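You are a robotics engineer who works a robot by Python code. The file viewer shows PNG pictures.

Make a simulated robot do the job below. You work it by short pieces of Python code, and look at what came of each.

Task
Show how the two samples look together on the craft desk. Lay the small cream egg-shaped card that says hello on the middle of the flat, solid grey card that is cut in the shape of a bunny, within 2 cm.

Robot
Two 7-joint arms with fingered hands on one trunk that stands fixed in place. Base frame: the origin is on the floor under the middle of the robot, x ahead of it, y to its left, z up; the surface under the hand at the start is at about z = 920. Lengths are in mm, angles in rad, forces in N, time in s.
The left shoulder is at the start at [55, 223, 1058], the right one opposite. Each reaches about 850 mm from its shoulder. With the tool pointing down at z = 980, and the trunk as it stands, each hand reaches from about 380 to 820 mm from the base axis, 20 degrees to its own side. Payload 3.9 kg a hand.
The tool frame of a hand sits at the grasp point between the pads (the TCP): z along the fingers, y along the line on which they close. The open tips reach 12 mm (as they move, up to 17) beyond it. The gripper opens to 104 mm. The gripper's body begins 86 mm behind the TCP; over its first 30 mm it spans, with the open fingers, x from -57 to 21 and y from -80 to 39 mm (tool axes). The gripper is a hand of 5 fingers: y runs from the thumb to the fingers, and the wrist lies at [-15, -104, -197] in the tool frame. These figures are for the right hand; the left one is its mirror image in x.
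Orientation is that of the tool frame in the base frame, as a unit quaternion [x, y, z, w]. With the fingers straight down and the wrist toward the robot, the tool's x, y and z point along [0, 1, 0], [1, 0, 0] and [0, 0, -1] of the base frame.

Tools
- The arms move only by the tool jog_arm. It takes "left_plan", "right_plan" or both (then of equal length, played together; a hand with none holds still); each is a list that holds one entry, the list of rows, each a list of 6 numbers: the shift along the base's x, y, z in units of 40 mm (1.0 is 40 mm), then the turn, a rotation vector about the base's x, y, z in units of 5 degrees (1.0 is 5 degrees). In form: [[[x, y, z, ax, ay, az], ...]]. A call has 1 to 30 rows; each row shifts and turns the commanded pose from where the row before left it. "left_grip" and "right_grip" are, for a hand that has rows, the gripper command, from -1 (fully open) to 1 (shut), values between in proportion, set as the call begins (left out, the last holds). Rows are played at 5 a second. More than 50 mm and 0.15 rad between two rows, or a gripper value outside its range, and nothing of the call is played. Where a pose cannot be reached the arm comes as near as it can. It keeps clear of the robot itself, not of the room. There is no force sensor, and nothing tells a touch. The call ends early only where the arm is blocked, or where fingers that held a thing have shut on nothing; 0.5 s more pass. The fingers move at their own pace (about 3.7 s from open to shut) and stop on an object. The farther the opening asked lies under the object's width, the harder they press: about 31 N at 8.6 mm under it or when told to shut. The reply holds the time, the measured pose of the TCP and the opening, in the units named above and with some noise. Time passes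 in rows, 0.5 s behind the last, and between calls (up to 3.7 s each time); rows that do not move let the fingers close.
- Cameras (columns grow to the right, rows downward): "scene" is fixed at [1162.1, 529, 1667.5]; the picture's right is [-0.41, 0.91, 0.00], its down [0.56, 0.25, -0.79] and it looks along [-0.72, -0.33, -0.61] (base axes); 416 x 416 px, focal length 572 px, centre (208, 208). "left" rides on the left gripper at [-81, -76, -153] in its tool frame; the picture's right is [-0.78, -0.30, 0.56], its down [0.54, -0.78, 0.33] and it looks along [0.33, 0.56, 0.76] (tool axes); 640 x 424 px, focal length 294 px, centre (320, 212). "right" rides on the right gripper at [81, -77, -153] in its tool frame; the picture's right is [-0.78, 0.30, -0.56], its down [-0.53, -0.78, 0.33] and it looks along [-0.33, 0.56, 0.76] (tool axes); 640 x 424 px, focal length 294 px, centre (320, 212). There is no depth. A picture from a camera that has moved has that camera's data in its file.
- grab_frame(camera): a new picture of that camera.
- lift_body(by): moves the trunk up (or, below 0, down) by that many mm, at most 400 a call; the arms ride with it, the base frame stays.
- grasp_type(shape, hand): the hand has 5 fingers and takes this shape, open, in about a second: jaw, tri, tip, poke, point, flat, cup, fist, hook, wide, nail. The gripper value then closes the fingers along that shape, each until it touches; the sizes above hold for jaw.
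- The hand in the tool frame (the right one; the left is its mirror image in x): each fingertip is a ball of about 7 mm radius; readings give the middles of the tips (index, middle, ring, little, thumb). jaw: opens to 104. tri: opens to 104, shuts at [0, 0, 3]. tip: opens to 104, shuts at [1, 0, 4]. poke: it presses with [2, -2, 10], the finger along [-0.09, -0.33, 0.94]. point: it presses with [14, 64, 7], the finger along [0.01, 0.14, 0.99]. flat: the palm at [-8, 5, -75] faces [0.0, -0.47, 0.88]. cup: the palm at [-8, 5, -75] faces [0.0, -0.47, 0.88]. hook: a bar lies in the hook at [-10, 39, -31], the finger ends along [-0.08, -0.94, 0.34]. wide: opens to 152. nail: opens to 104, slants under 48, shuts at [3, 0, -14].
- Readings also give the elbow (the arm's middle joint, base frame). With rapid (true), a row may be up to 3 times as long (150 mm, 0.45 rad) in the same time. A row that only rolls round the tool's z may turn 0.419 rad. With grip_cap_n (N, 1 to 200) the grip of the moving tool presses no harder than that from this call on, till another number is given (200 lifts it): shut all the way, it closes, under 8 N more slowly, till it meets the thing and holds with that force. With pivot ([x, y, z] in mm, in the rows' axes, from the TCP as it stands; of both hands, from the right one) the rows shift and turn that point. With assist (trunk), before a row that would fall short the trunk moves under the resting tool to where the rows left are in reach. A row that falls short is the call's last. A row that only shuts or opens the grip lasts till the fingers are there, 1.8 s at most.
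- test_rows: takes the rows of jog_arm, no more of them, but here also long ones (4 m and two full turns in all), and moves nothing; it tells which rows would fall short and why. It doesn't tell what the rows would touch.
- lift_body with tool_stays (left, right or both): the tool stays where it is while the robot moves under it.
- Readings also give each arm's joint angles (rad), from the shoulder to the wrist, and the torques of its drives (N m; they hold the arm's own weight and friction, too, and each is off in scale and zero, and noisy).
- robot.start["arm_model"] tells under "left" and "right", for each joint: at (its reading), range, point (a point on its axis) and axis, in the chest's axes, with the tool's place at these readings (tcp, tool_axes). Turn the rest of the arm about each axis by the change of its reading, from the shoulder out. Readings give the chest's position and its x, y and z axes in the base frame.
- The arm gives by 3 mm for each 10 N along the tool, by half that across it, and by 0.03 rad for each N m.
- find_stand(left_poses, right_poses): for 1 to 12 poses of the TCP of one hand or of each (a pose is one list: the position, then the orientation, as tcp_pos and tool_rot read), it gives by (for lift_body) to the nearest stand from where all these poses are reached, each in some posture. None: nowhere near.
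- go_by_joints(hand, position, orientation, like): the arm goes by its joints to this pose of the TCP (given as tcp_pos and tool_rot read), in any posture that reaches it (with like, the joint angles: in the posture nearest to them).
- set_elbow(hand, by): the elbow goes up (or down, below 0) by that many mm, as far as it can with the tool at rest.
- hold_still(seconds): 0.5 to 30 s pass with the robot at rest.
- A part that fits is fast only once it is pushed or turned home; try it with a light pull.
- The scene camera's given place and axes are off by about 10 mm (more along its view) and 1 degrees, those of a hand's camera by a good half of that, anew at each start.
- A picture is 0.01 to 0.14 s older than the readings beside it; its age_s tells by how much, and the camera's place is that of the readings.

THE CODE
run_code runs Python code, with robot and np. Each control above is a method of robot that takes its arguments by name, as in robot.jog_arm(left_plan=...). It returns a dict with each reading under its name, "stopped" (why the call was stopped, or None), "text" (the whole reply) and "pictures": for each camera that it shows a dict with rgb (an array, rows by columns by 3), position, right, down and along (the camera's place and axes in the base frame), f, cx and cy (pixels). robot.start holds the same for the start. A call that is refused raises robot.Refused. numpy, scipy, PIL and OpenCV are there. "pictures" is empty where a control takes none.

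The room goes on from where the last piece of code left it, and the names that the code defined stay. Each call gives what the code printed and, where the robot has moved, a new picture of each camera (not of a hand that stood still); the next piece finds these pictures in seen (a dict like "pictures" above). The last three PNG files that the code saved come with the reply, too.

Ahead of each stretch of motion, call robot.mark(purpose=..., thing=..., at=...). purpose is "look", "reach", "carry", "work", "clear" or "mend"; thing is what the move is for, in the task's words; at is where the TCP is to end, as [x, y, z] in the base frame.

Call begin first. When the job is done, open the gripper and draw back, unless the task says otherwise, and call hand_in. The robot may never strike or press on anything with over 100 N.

Request:
begin()

```text
The code runs in /workdir/runs/start0.
time: 0.0
left_tcp_pos: [390.2, 446.3, 1122.7]
left_tool_rot: [0.707, 0.707, -0.001, 0.001]
left_finger_gap: 103.7
left_shape: jaw
left_fingertips: [[-5.9, 58.1, 3.3], [10.3, 58.9, 4.3], [28.5, 59.9, 0.1], [43.6, 57.4, -18.8], [-0.5, -59.1, 2.2]]
left_joint angles: [0.522, 1.897, 0.255, 1.806, 1.866, -1.459, 0.305]
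left_joint torques: [5.8, 11.67, 4.69, -2.13, -0.24, 0.83, -0.14]
left_elbow: [35.5, 533.5, 1167.3]
right_tcp_pos: [432.9, 62.3, 1102.2]
right_tool_rot: [0.707, 0.707, -0.001, 0.0]
right_finger_gap: 103.4
right_shape: jaw
right_fingertips: [[5.0, 57.6, 2.5], [-11.0, 59.1, 3.6], [-28.2, 60.0, -0.9], [-43.6, 57.3, -18.9], [0.0, -58.8, 1.7]]
right_joint angles: [2.199, 0.126, -1.279, 1.674, -1.723, 1.852, -1.639]
right_joint torques: [13.6, 3.34, 5.73, -2.19, -0.78, -0.11, 0.0]
right_elbow: [345.8, -241.7, 1212.0]
trunk travel left (down, up): [-182.0, 210.0]
chest position: [16.5, 3.6, 1064.5]
chest axes: [[0.9875, -0.0006, -0.1577], [0.0002, 1.0, -0.0023], [0.1577, 0.0022, 0.9875]]
at 0 s; pictures: scene, right, left
```

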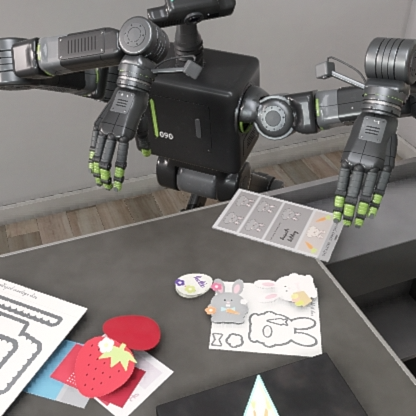

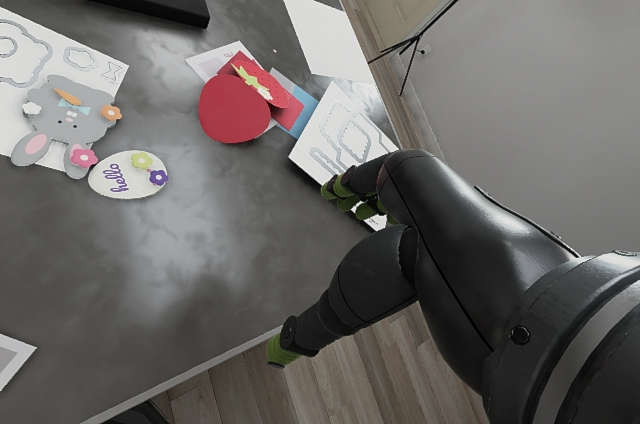

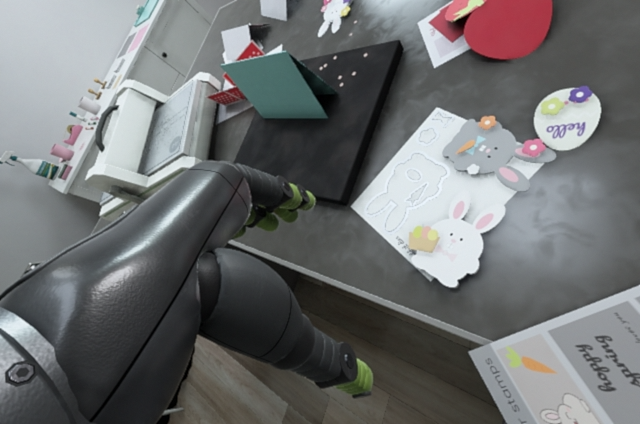

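```python
from PIL import Image
import cv2
S=robot.start
print(S.keys())
P=S['pictures']
for k,p in P.items():
    print(k,{a:(np.round(b,4) if a!='rgb' else b.shape) for a,b in p.items()})
def crop(p,box,s,name):
    im=Image.fromarray(np.asarray(p['rgb']).astype('uint8')).crop(box)
    im=im.resize((im.width*s,im.height*s),Image.BICUBIC); im.save(name)
crop(P['scene'],(160,250,340,370),6,'a.png')
crop(P['right'],(0,50,190,220),6,'b.png')
crop(P['left'],(420,70,620,220),6,'c.png')
print(S['arm_model'])
```

```text
dict_keys(['stopped', 'text', 'time', 'left_tcp_pos', 'left_tool_rot', 'left_finger_gap', 'left_shape', 'left_fingertips', 'left_joint angles', 'left_joint torques', 'left_elbow', 'right_tcp_pos', 'right_tool_rot', 'right_finger_gap', 'right_shape', 'right_fingertips', 'right_joint angles', 'right_joint torques', 'right_elbow', 'trunk travel left (down, up)', 'chest position', 'chest axes', 'pictures', 'arm_model'])
scene {'position': array([1162.1,  529. , 1667.5]), 'right': array([-0.4107,  0.9118,  0.    ]), 'down': array([ 0.5564,  0.2506, -0.7922]), 'along': array([-0.7223, -0.3254, -0.6102]), 'f': np.float64(571.5), 'cx': np.float64(208.0), 'cy': np.float64(208.0), 'age_s': np.float64(0.048), 'rgb': (416, 416, 3)}
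right {'position': array([ 356.3,  144.3, 1254.5]), 'right': array([ 0.2955, -0.776 ,  0.5573]), 'down': array([-0.7781, -0.5339, -0.3309]), 'along': array([ 0.5543, -0.3358, -0.7615]), 'f': np.float64(294.3), 'cx': np.float64(320.0), 'cy': np.float64(212.0), 'age_s': np.float64(0.035), 'rgb': (424, 640, 3)}
left {'position': array([ 312.3,  365. , 1276.8]), 'right': array([-0.296 , -0.7766, -0.5561]), 'down': array([-0.7768,  0.5346, -0.3329]), 'along': array([ 0.5558,  0.3335, -0.7615]), 'f': np.float64(294.3), 'cx': np.float64(320.0), 'cy': np.float64(212.0), 'age_s': np.float64(0.049), 'rgb': (424, 640, 3)}
{'left': {'at': [0.52116, 1.89735, 0.25447, 1.80572, 1.86628, -1.45979, 0.30491], 'range': [[-1.15192, 2.96706], [-0.40143, 2.56563], [-2.56563, 2.56563], [0.03491, 2.51327], [-2.86234, 2.86234], [-2.00713, 2.00713], [-3.00197, 3.00197]], 'point': [[39.0, 151.1, 0.8], [38.9, 220.7, 1.0], [23.2, 313.7, 28.5], [0.8, 529.1, 106.5], [72.4, 518.1, 173.7], [224.1, 456.4, 298.1], [263.7, 456.5, 260.0]], 'axis': [[0.0004, -1.0, -0.0022], [0.8668, -0.0008, 0.4987], [0.1603, -0.9465, -0.2801], [0.6752, 0.3121, -0.6684], [-0.7376, 0.3001, -0.6049], [-0.2079, -0.9532, -0.2195], [-0.7203, -0.0026, 0.6937]], 'slides': [False, False, False, False, False, False, False], 'tcp': [358.4, 442.0, 119.8], 'tool_axes': [[-0.0003, 1.0, 0.0035], [0.9875, -0.0002, 0.1578], [0.1578, 0.0035, -0.9875]]}, 'right': {'at': [2.19946, 0.12497, -1.27968, 1.67307, -1.72177, 1.85197, -1.63904], 'range': [[-1.15192, 2.96706], [-0.40143, 2.56563], [-2.56563, 2.56563], [0.03491, 2.51327], [-2.86234, 2.86234], [-2.00713, 2.00713], [-3.00197, 3.00197]], 'point': [[39.1, -155.9, 0.2], [39.1, -225.4, 0.0], [117.9, -237.8, 57.4], [300.4, -247.6, 197.4], [301.2, -155.5, 233.1], [269.5, 41.4, 283.2], [309.1, 41.6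, 245.0]], 'axis': [[0.0004, -1.0, -0.0022], [0.5887, 0.002, -0.8083], [0.8021, -0.1256, 0.5839], [-0.5928, -0.2867, 0.7526], [-0.1544, 0.9576, 0.2432], [-0.6922, 0.0708, -0.7182], [0.7201, 0.0025, -0.6939]], 'slides': [False, False, False, False, False, False, False], 'tcp': [403.7, 57.1, 104.9], 'tool_axes': [[0.0, 1.0, 0.0036], [0.9875, -0.0005, 0.1575], [0.1575, 0.0036, -0.9875]]}}
at 0 s; pictures: a.png, b.png, c.png
```

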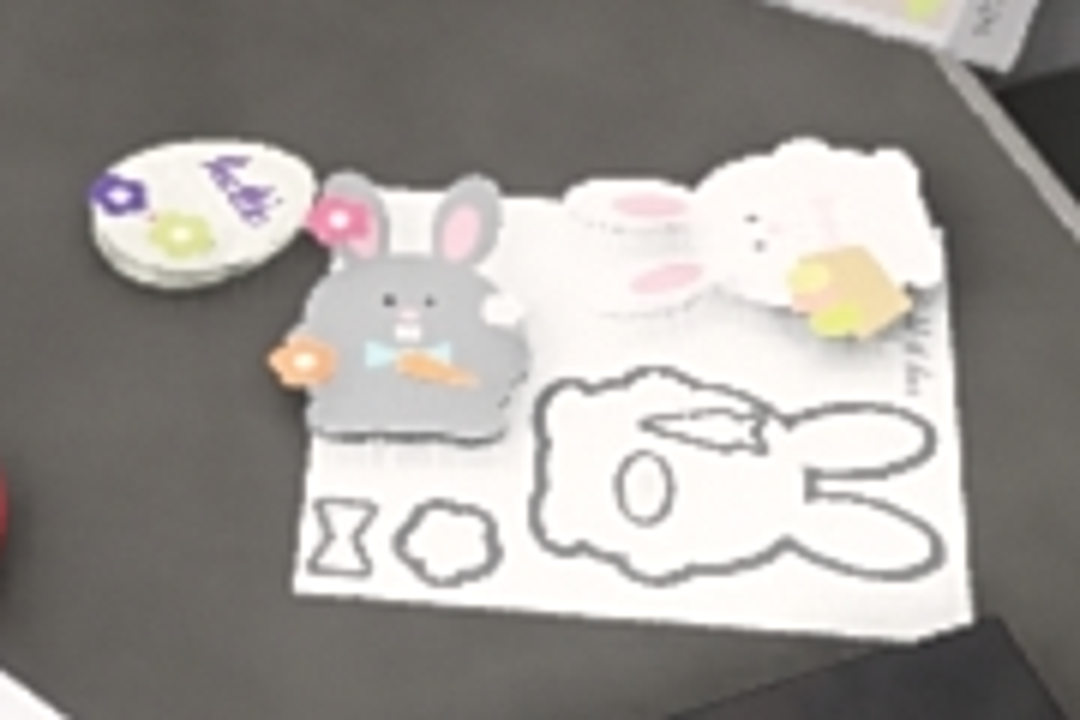

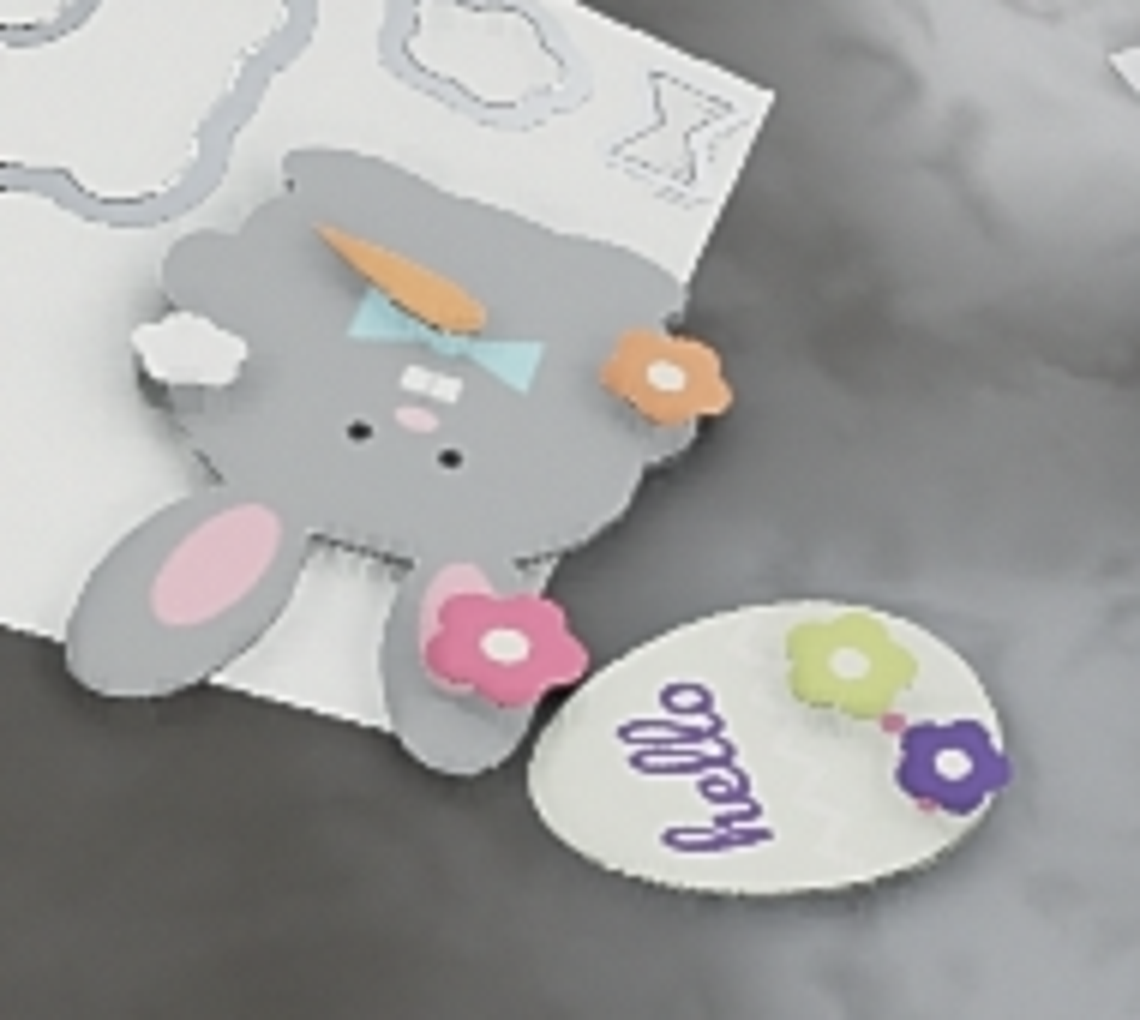

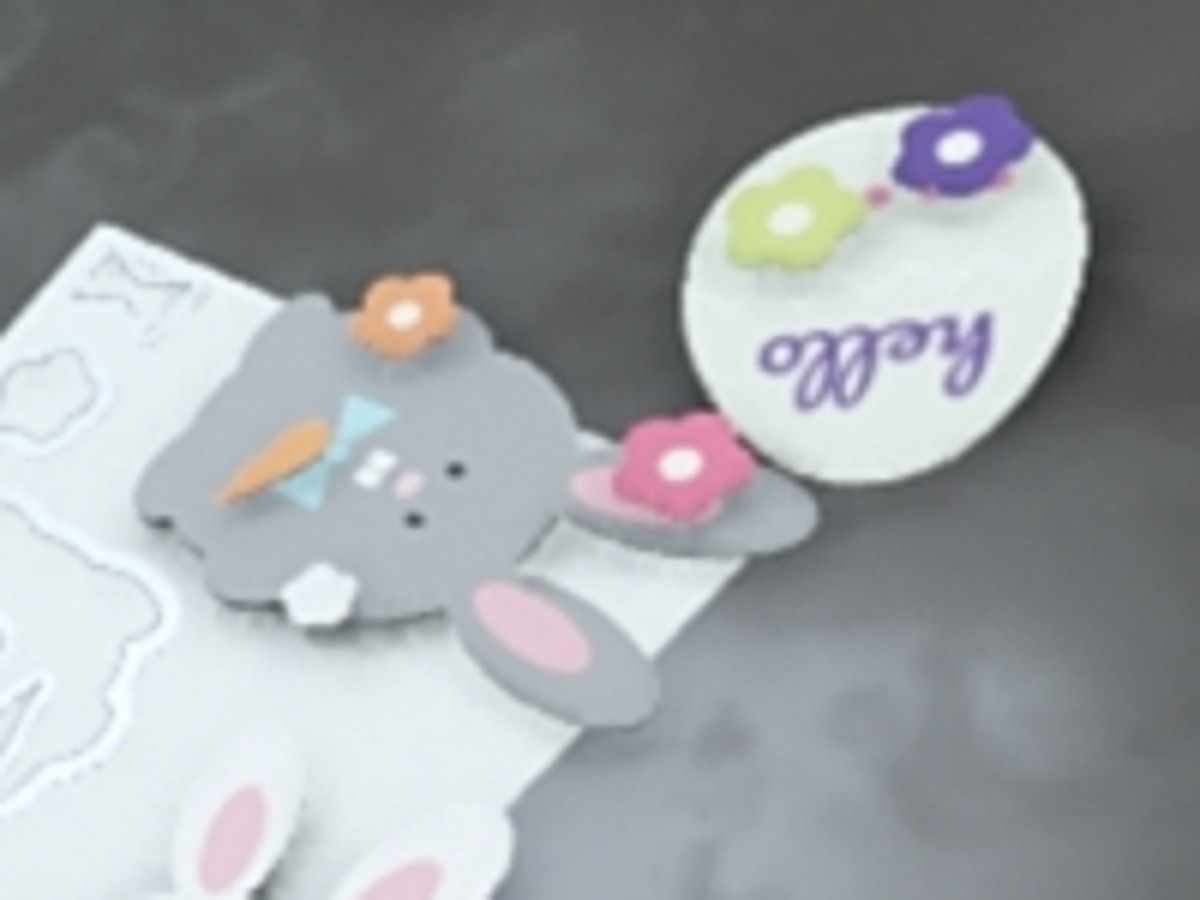

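```python
def ray(p,u,v):
    d=np.array(p['along'])+np.array(p['right'])*(u-p['cx'])/p['f']+np.array(p['down'])*(v-p['cy'])/p['f']
    return np.array(p['position'],float),d/np.linalg.norm(d)
def tri(rs):
    A=np.zeros((3,3));b=np.zeros(3)
    for o,d in rs:
        M=np.eye(3)-np.outer(d,d);A+=M;b+=M@o
    x=np.linalg.solve(A,b)
    return x,[np.linalg.norm(np.cross(x-o,d)) for o,d in rs]
def onz(p,u,v,z):
    o,d=ray(p,u,v);return o+d*(z-o[2])/d[2]
def proj(p,X):
    d=np.array(X,float)-p['position']
    return np.stack([p['cx']+p['f']*(d@p['right'])/(d@p['along']),p['cy']+p['f']*(d@p['down'])/(d@p['along'])],-1)
off={'scene':(160,250),'right':(0,50),'left':(420,70)}
F={'purple':[(120,196),(953,765),(959,147)],'green':[(181,236),(849,663),(790,218)],'pink':[(339,219),(507,646),(681,464)],'orange':[(304,361),(666,376),(404,315)],
'eye1':[(390,300),(450,458),(456,470)],'eye2':[(430,301),(360,431),(414,520)],'corner':[(294,592),(773,94),(103,224)],'carrot':[(481,383),(315,227),(215,503)],'white':[(503,309),(190,350),(320,596)],
'o':[(262,218),(686,697),(778,355)],'dot':[(153,217),(893,722),(878,196)],'nose':[(409,315),(416,419),(408,485)]}
FP={}
for n,l in F.items():
    FP[n]={c:(off[c][0]+a/6,off[c][1]+b/6) for c,(a,b) in zip(['scene','right','left'],l)}
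    rs=[ray(P[c],*FP[n][c]) for c in ['scene','right','left']]
    x,e=tri(rs);x2,e2=tri(rs[1:])
    print(n,x.round(1),np.round(e,1),'| hands',x2.round(1),np.round(e2,1))
def ortho(p,z,x0,x1,y0,y1,s=5):
    # up = +x, left = +y
    xs=x1-(np.arange(int((x1-x0)*s))+.5)/s; ys=y1-(np.arange(int((y1-y0)*s))+.5)/s
    X,Y=np.meshgrid(xs,ys,indexing='ij')
    uv=proj(p,np.stack([X,Y,np.full_like(X,z)],-1)).astype('float32')-0.5
    im=cv2.remap(np.asarray(p['rgb']).astype('uint8'),uv[...,0],uv[...,1],cv2.INTER_CUBIC)
    for x in range(int(np.ceil(x0/20)*20),int(x1),20):
        r=int((x1-x)*s); cv2.line(im,(0,r),(12,r),(255,0,0),1); cv2.putText(im,str(x),(14,r+4),0,.4,(255,0,0))
        for y in range(int(np.ceil(y0/20)*20),int(y1),20):
            cv2.drawMarker(im,(int((y1-y)*s),r),(255,0,0),cv2.MARKER_CROSS,5)
    for y in range(int(np.ceil(y0/20)*20),int(y1),20):
        c=int((y1-y)*s); cv2.putText(im,str(y),(c-12,12),0,.4,(255,0,0))
    return im
```

```text
purple [507.4 186.2 927.1] [7.3 6.7 5.5] | hands [502.6 191.  933.5] [4.3 4.3]
green [514.1 210.  926.3] [7.4 6.5 5.8] | hands [509.9 214.3 931.4] [4.5 4.5]
pink [485.2 249.2 923.4] [7.6 6.5 7. ] | hands [482.8 253.1 925.7] [5.4 5.4]
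orange [543.7 263.6 925.2] [7.5 5.5 6.4] | hands [541.9 267.4 925.8] [4.6 4.6]
eye1 [509.  275.8 922.6] [7.4 6.  7. ] | hands [507.5 279.5 923.1] [5.3 5.3]
eye2 [504.6 286.8 922.8] [7.6 5.9 7.4] | hands [503.6 290.8 922.2] [5.4 5.4]
corner [615.3 292.  918. ] [7.  4.6 6.2] | hands [615.  295.7 916.8] [4.1 4.1]
carrot [530.6 312.7 925.6] [7.1 5.4 7.1] | hands [530.3 316.7 924.2] [5.1 5.1]
white [500.4 308.4 924.9] [7.8 6.1 7.9] | hands [499.8 312.7 923.6] [5.7 5.7]
o [493.9 226.4 922.3] [6.5 6.2 6.2] | hands [491.1 229.9 925.7] [5.1 5.1]
dot [509.2 198.4 925. ] [7.5 6.9 5.9] | hands [504.6 203.  931. ] [4.7 4.7]
nose [512.  283.3 922.4] [7.7 5.9 7.2] | hands [510.8 287.3 922.1] [5.2 5.2]
at 0 s; pictures: none, as the robot has not moved
```

```python
for c,n in zip(['scene','right','left'],'abc'):
    Image.fromarray(ortho(P[c],926,420,620,140,360,4)).save(n+'.png')
```

```text
at 0 s; pictures: a.png, b.png, c.png
```

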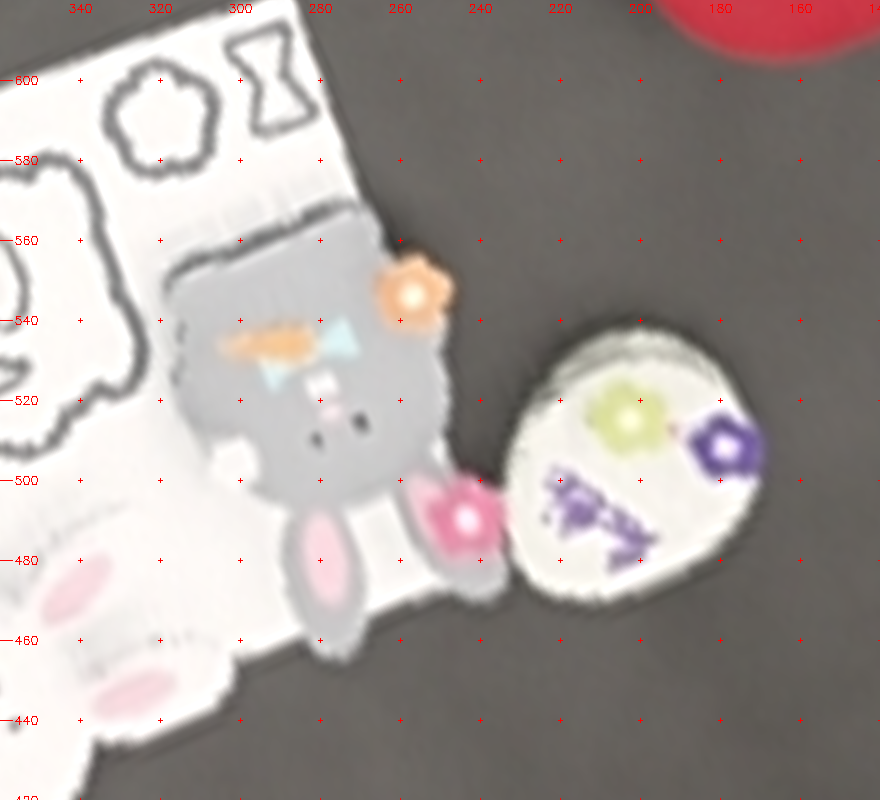

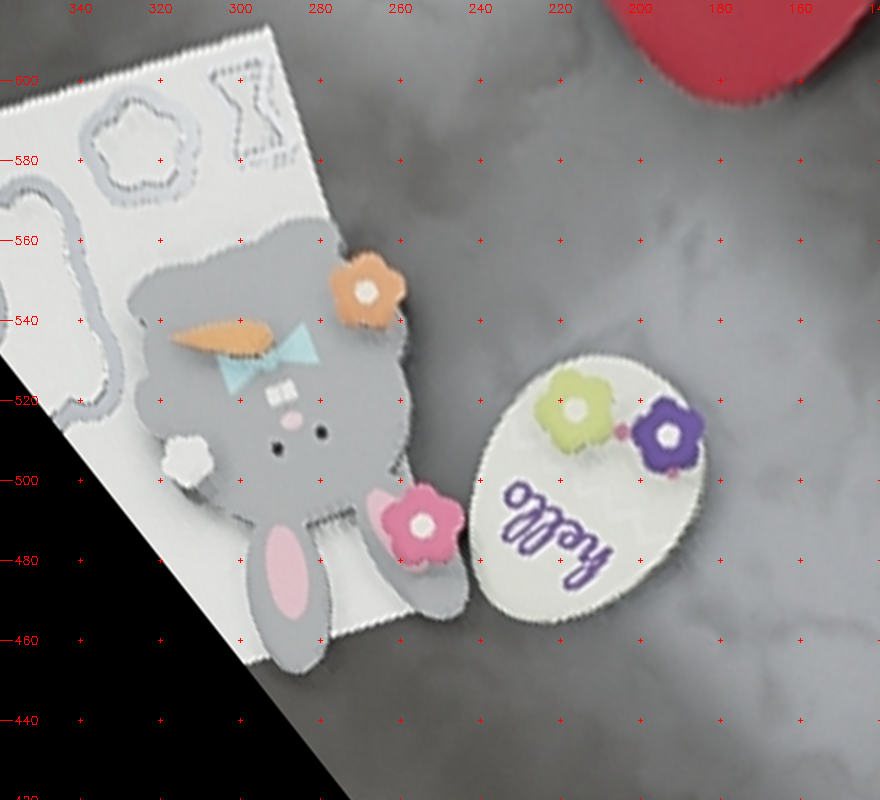

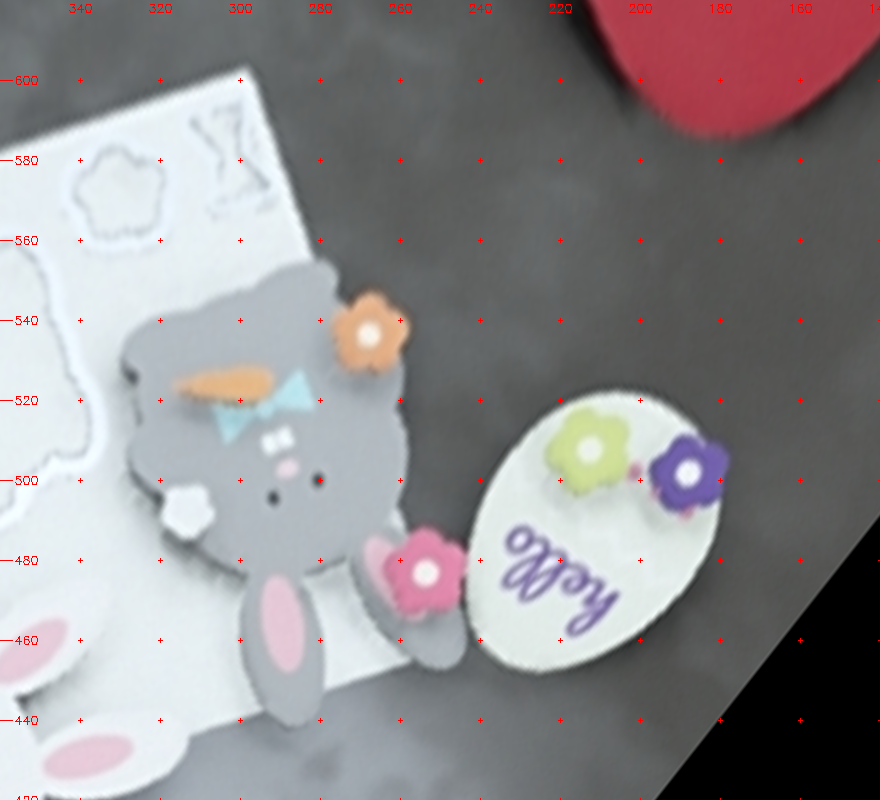

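```python
def avg(c,n=8):
    L=[robot.grab_frame(camera=c) for i in range(n)]
    ps=[l['pictures'][c] for l in L]
    p=dict(ps[-1])
    p['rgb']=np.mean([np.asarray(q['rgb'],float) for q in ps],0).round().astype('uint8')
    for k in ['position','right','down','along']:
        p[k]=np.mean([q[k] for q in ps],0)
    return p,L[-1]
A0={}
for c in P: A0[c],r=avg(c)
print(r['text'])
for c in A0: print(c,A0[c]['position'],A0[c]['along'])
crop(A0['scene'],(168,264,228,306),16,'a.png')
im=Image.new('RGB',(1280,800))
im.paste(Image.fromarray(A0['scene']['rgb']).crop((75,110,155,210)).resize((640,800),Image.BICUBIC),(0,0))
im.paste(Image.fromarray(A0['scene']['rgb']).crop((320,140,400,240)).resize((640,800),Image.BICUBIC),(640,0))
im.save('b.png')
crop(A0['right'],(240,140,440,390),4,'c.png')
```

```text
taken
scene [1162.1  529.  1667.5] [-0.7223 -0.3254 -0.6102]
right [ 356.3  144.3 1254.5] [ 0.5543 -0.3358 -0.7615]
left [ 312.3  365.  1276.8] [ 0.5558  0.3335 -0.7615]
at 0 s; pictures: a.png, b.png, c.png
```

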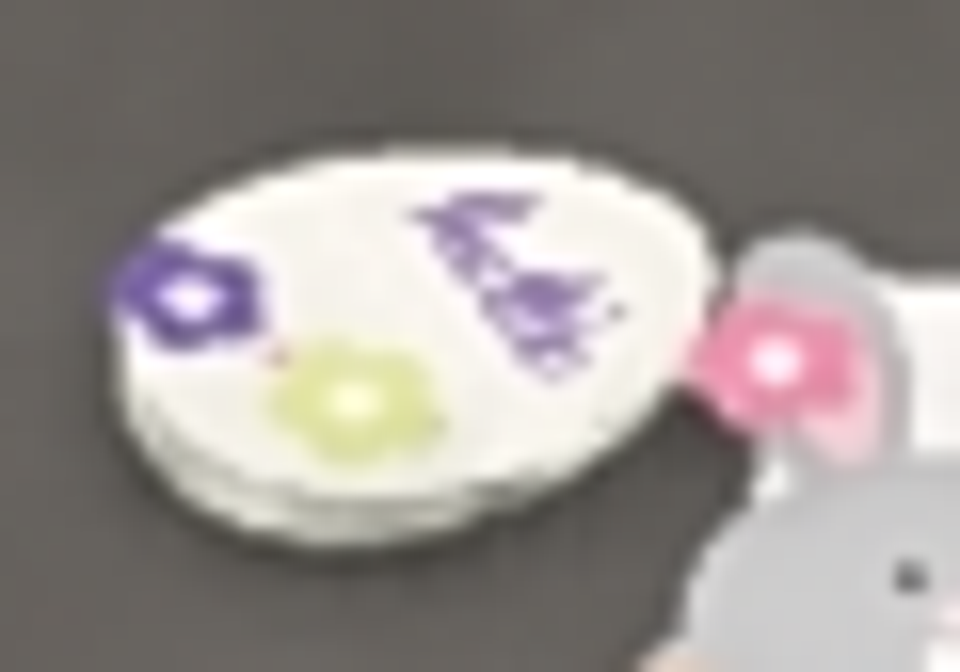

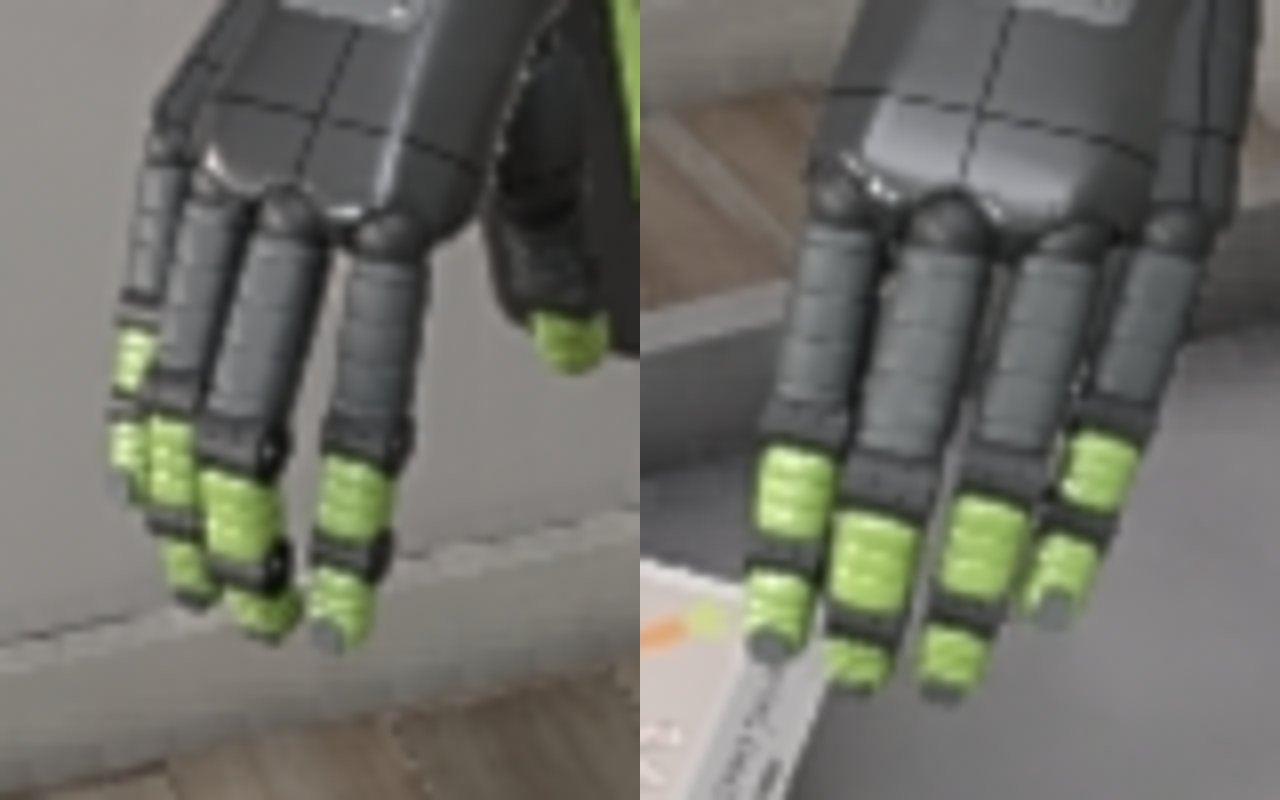

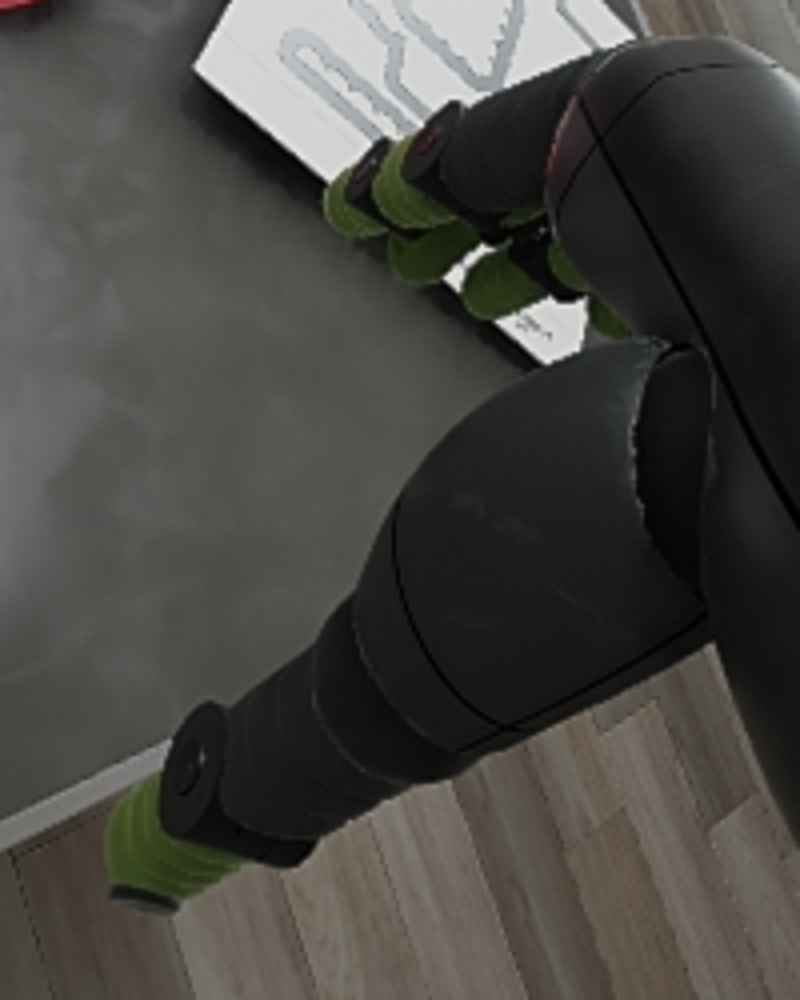

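```python
from scipy.spatial.transform import Rotation as Rot
from scipy.optimize import least_squares
def tips(r,h): return Rot.from_quat(r[h+'_tool_rot']).apply(np.array(r[h+'_fingertips']))+np.array(r[h+'_tcp_pos'])
def over(p,box,s,pts,rad=7):
    im=np.array(Image.fromarray(np.asarray(p['rgb']).astype('uint8')).crop(box).resize(((box[2]-box[0])*s,(box[3]-box[1])*s),Image.BICUBIC))
    for X in pts:
        uv=(proj(p,X)-box[:2])*s; d=(np.array(X)-p['position'])@p['along']
        cv2.circle(im,tuple(int(round(a)) for a in uv),max(2,int(rad*p['f']/d*s)),(255,0,0),1)
    return im
Image.fromarray(np.hstack([over(A0['scene'],(75,110,155,210),8,tips(S,'right')),over(A0['scene'],(320,140,400,240),8,tips(S,'left'))])).save('a.png')
Image.fromarray(over(A0['right'],(240,140,440,390),4,tips(S,'right'))).save('b.png')
Image.fromarray(over(A0['left'],(200,160,400,410),4,tips(S,'left'))).save('c.png')
```

```text
at 0 s; pictures: a.png, b.png, c.png
```

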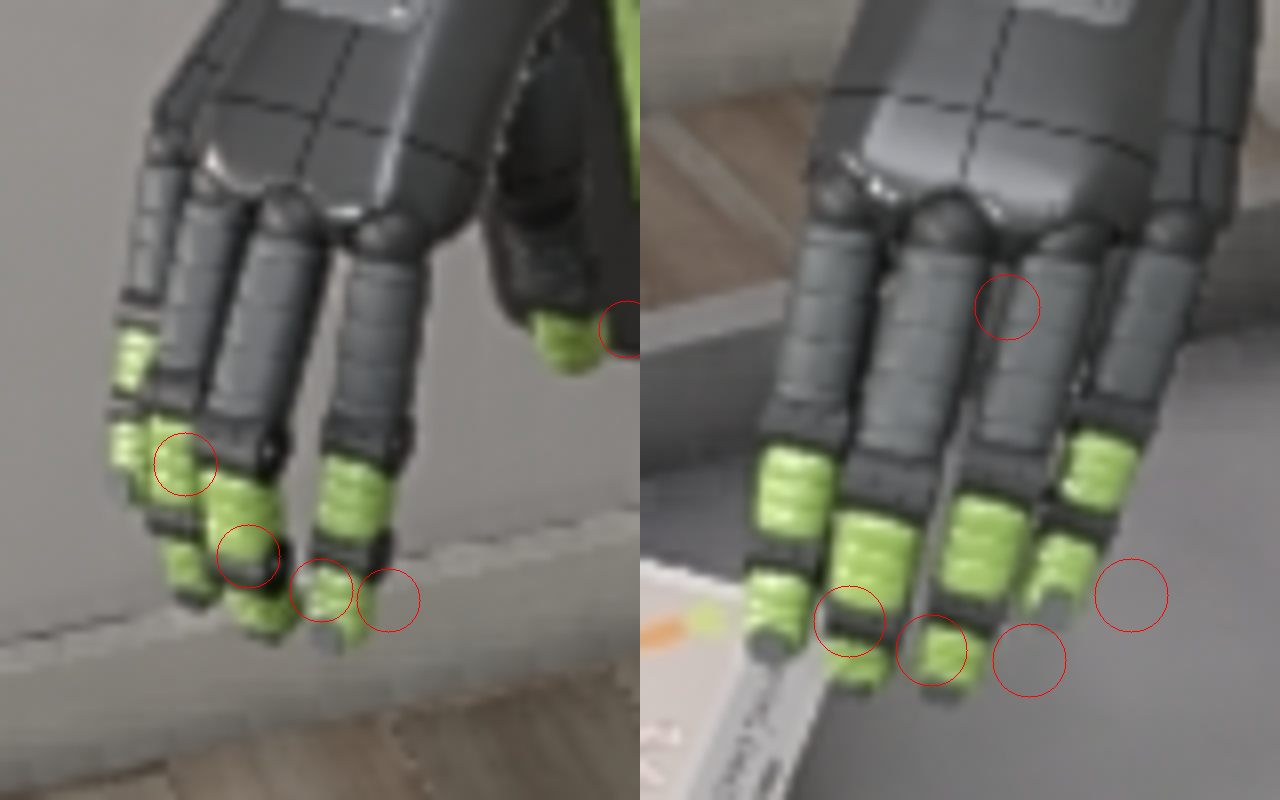

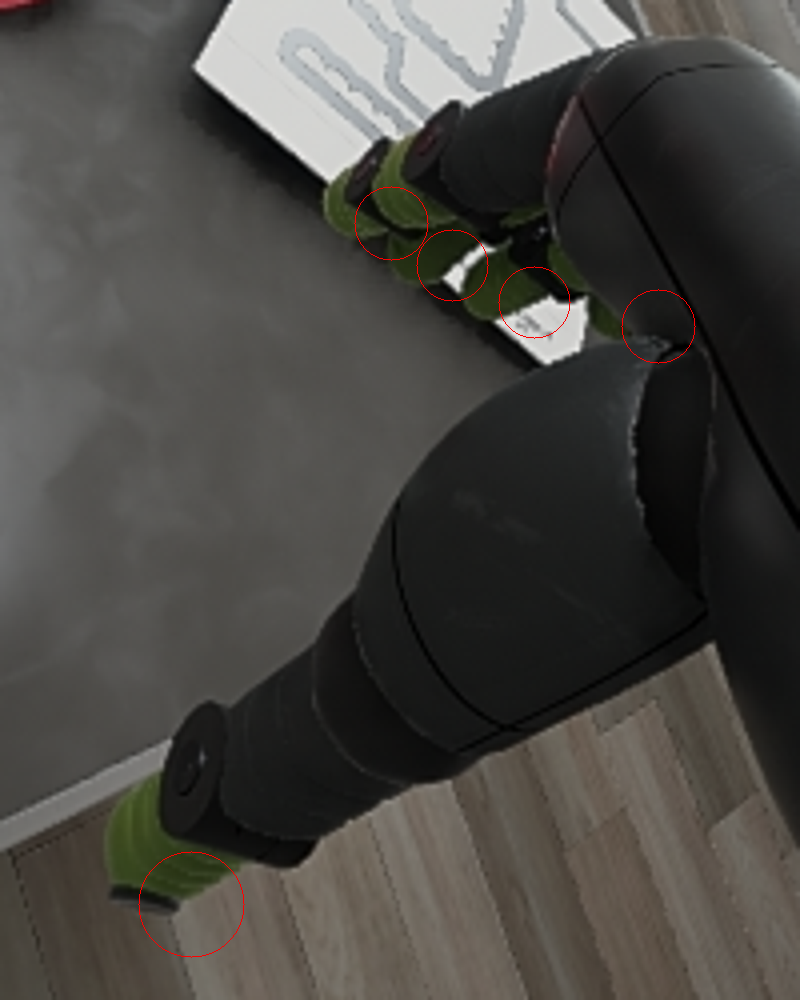

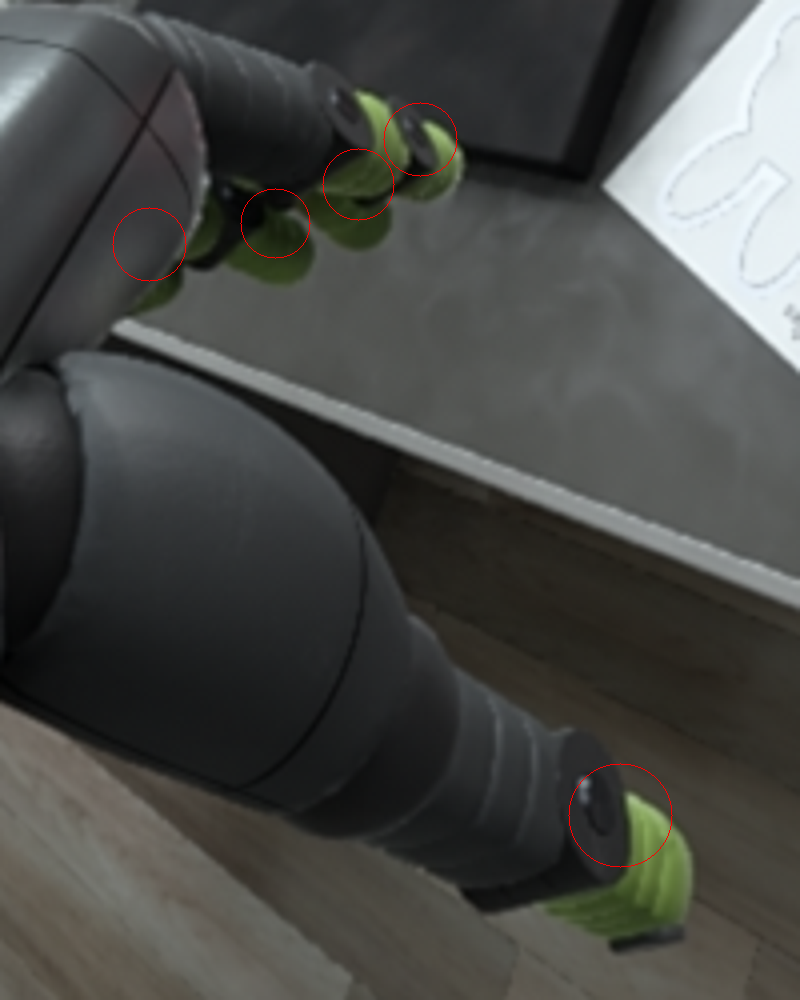

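```python
crop(A0['scene'],(0,170,416,416),4,'a.png')
crop(A0['right'],(0,0,400,424),3,'b.png')
crop(A0['left'],(300,0,640,424),3,'c.png')
```

```text
at 0 s; pictures: a.png, b.png, c.png
```

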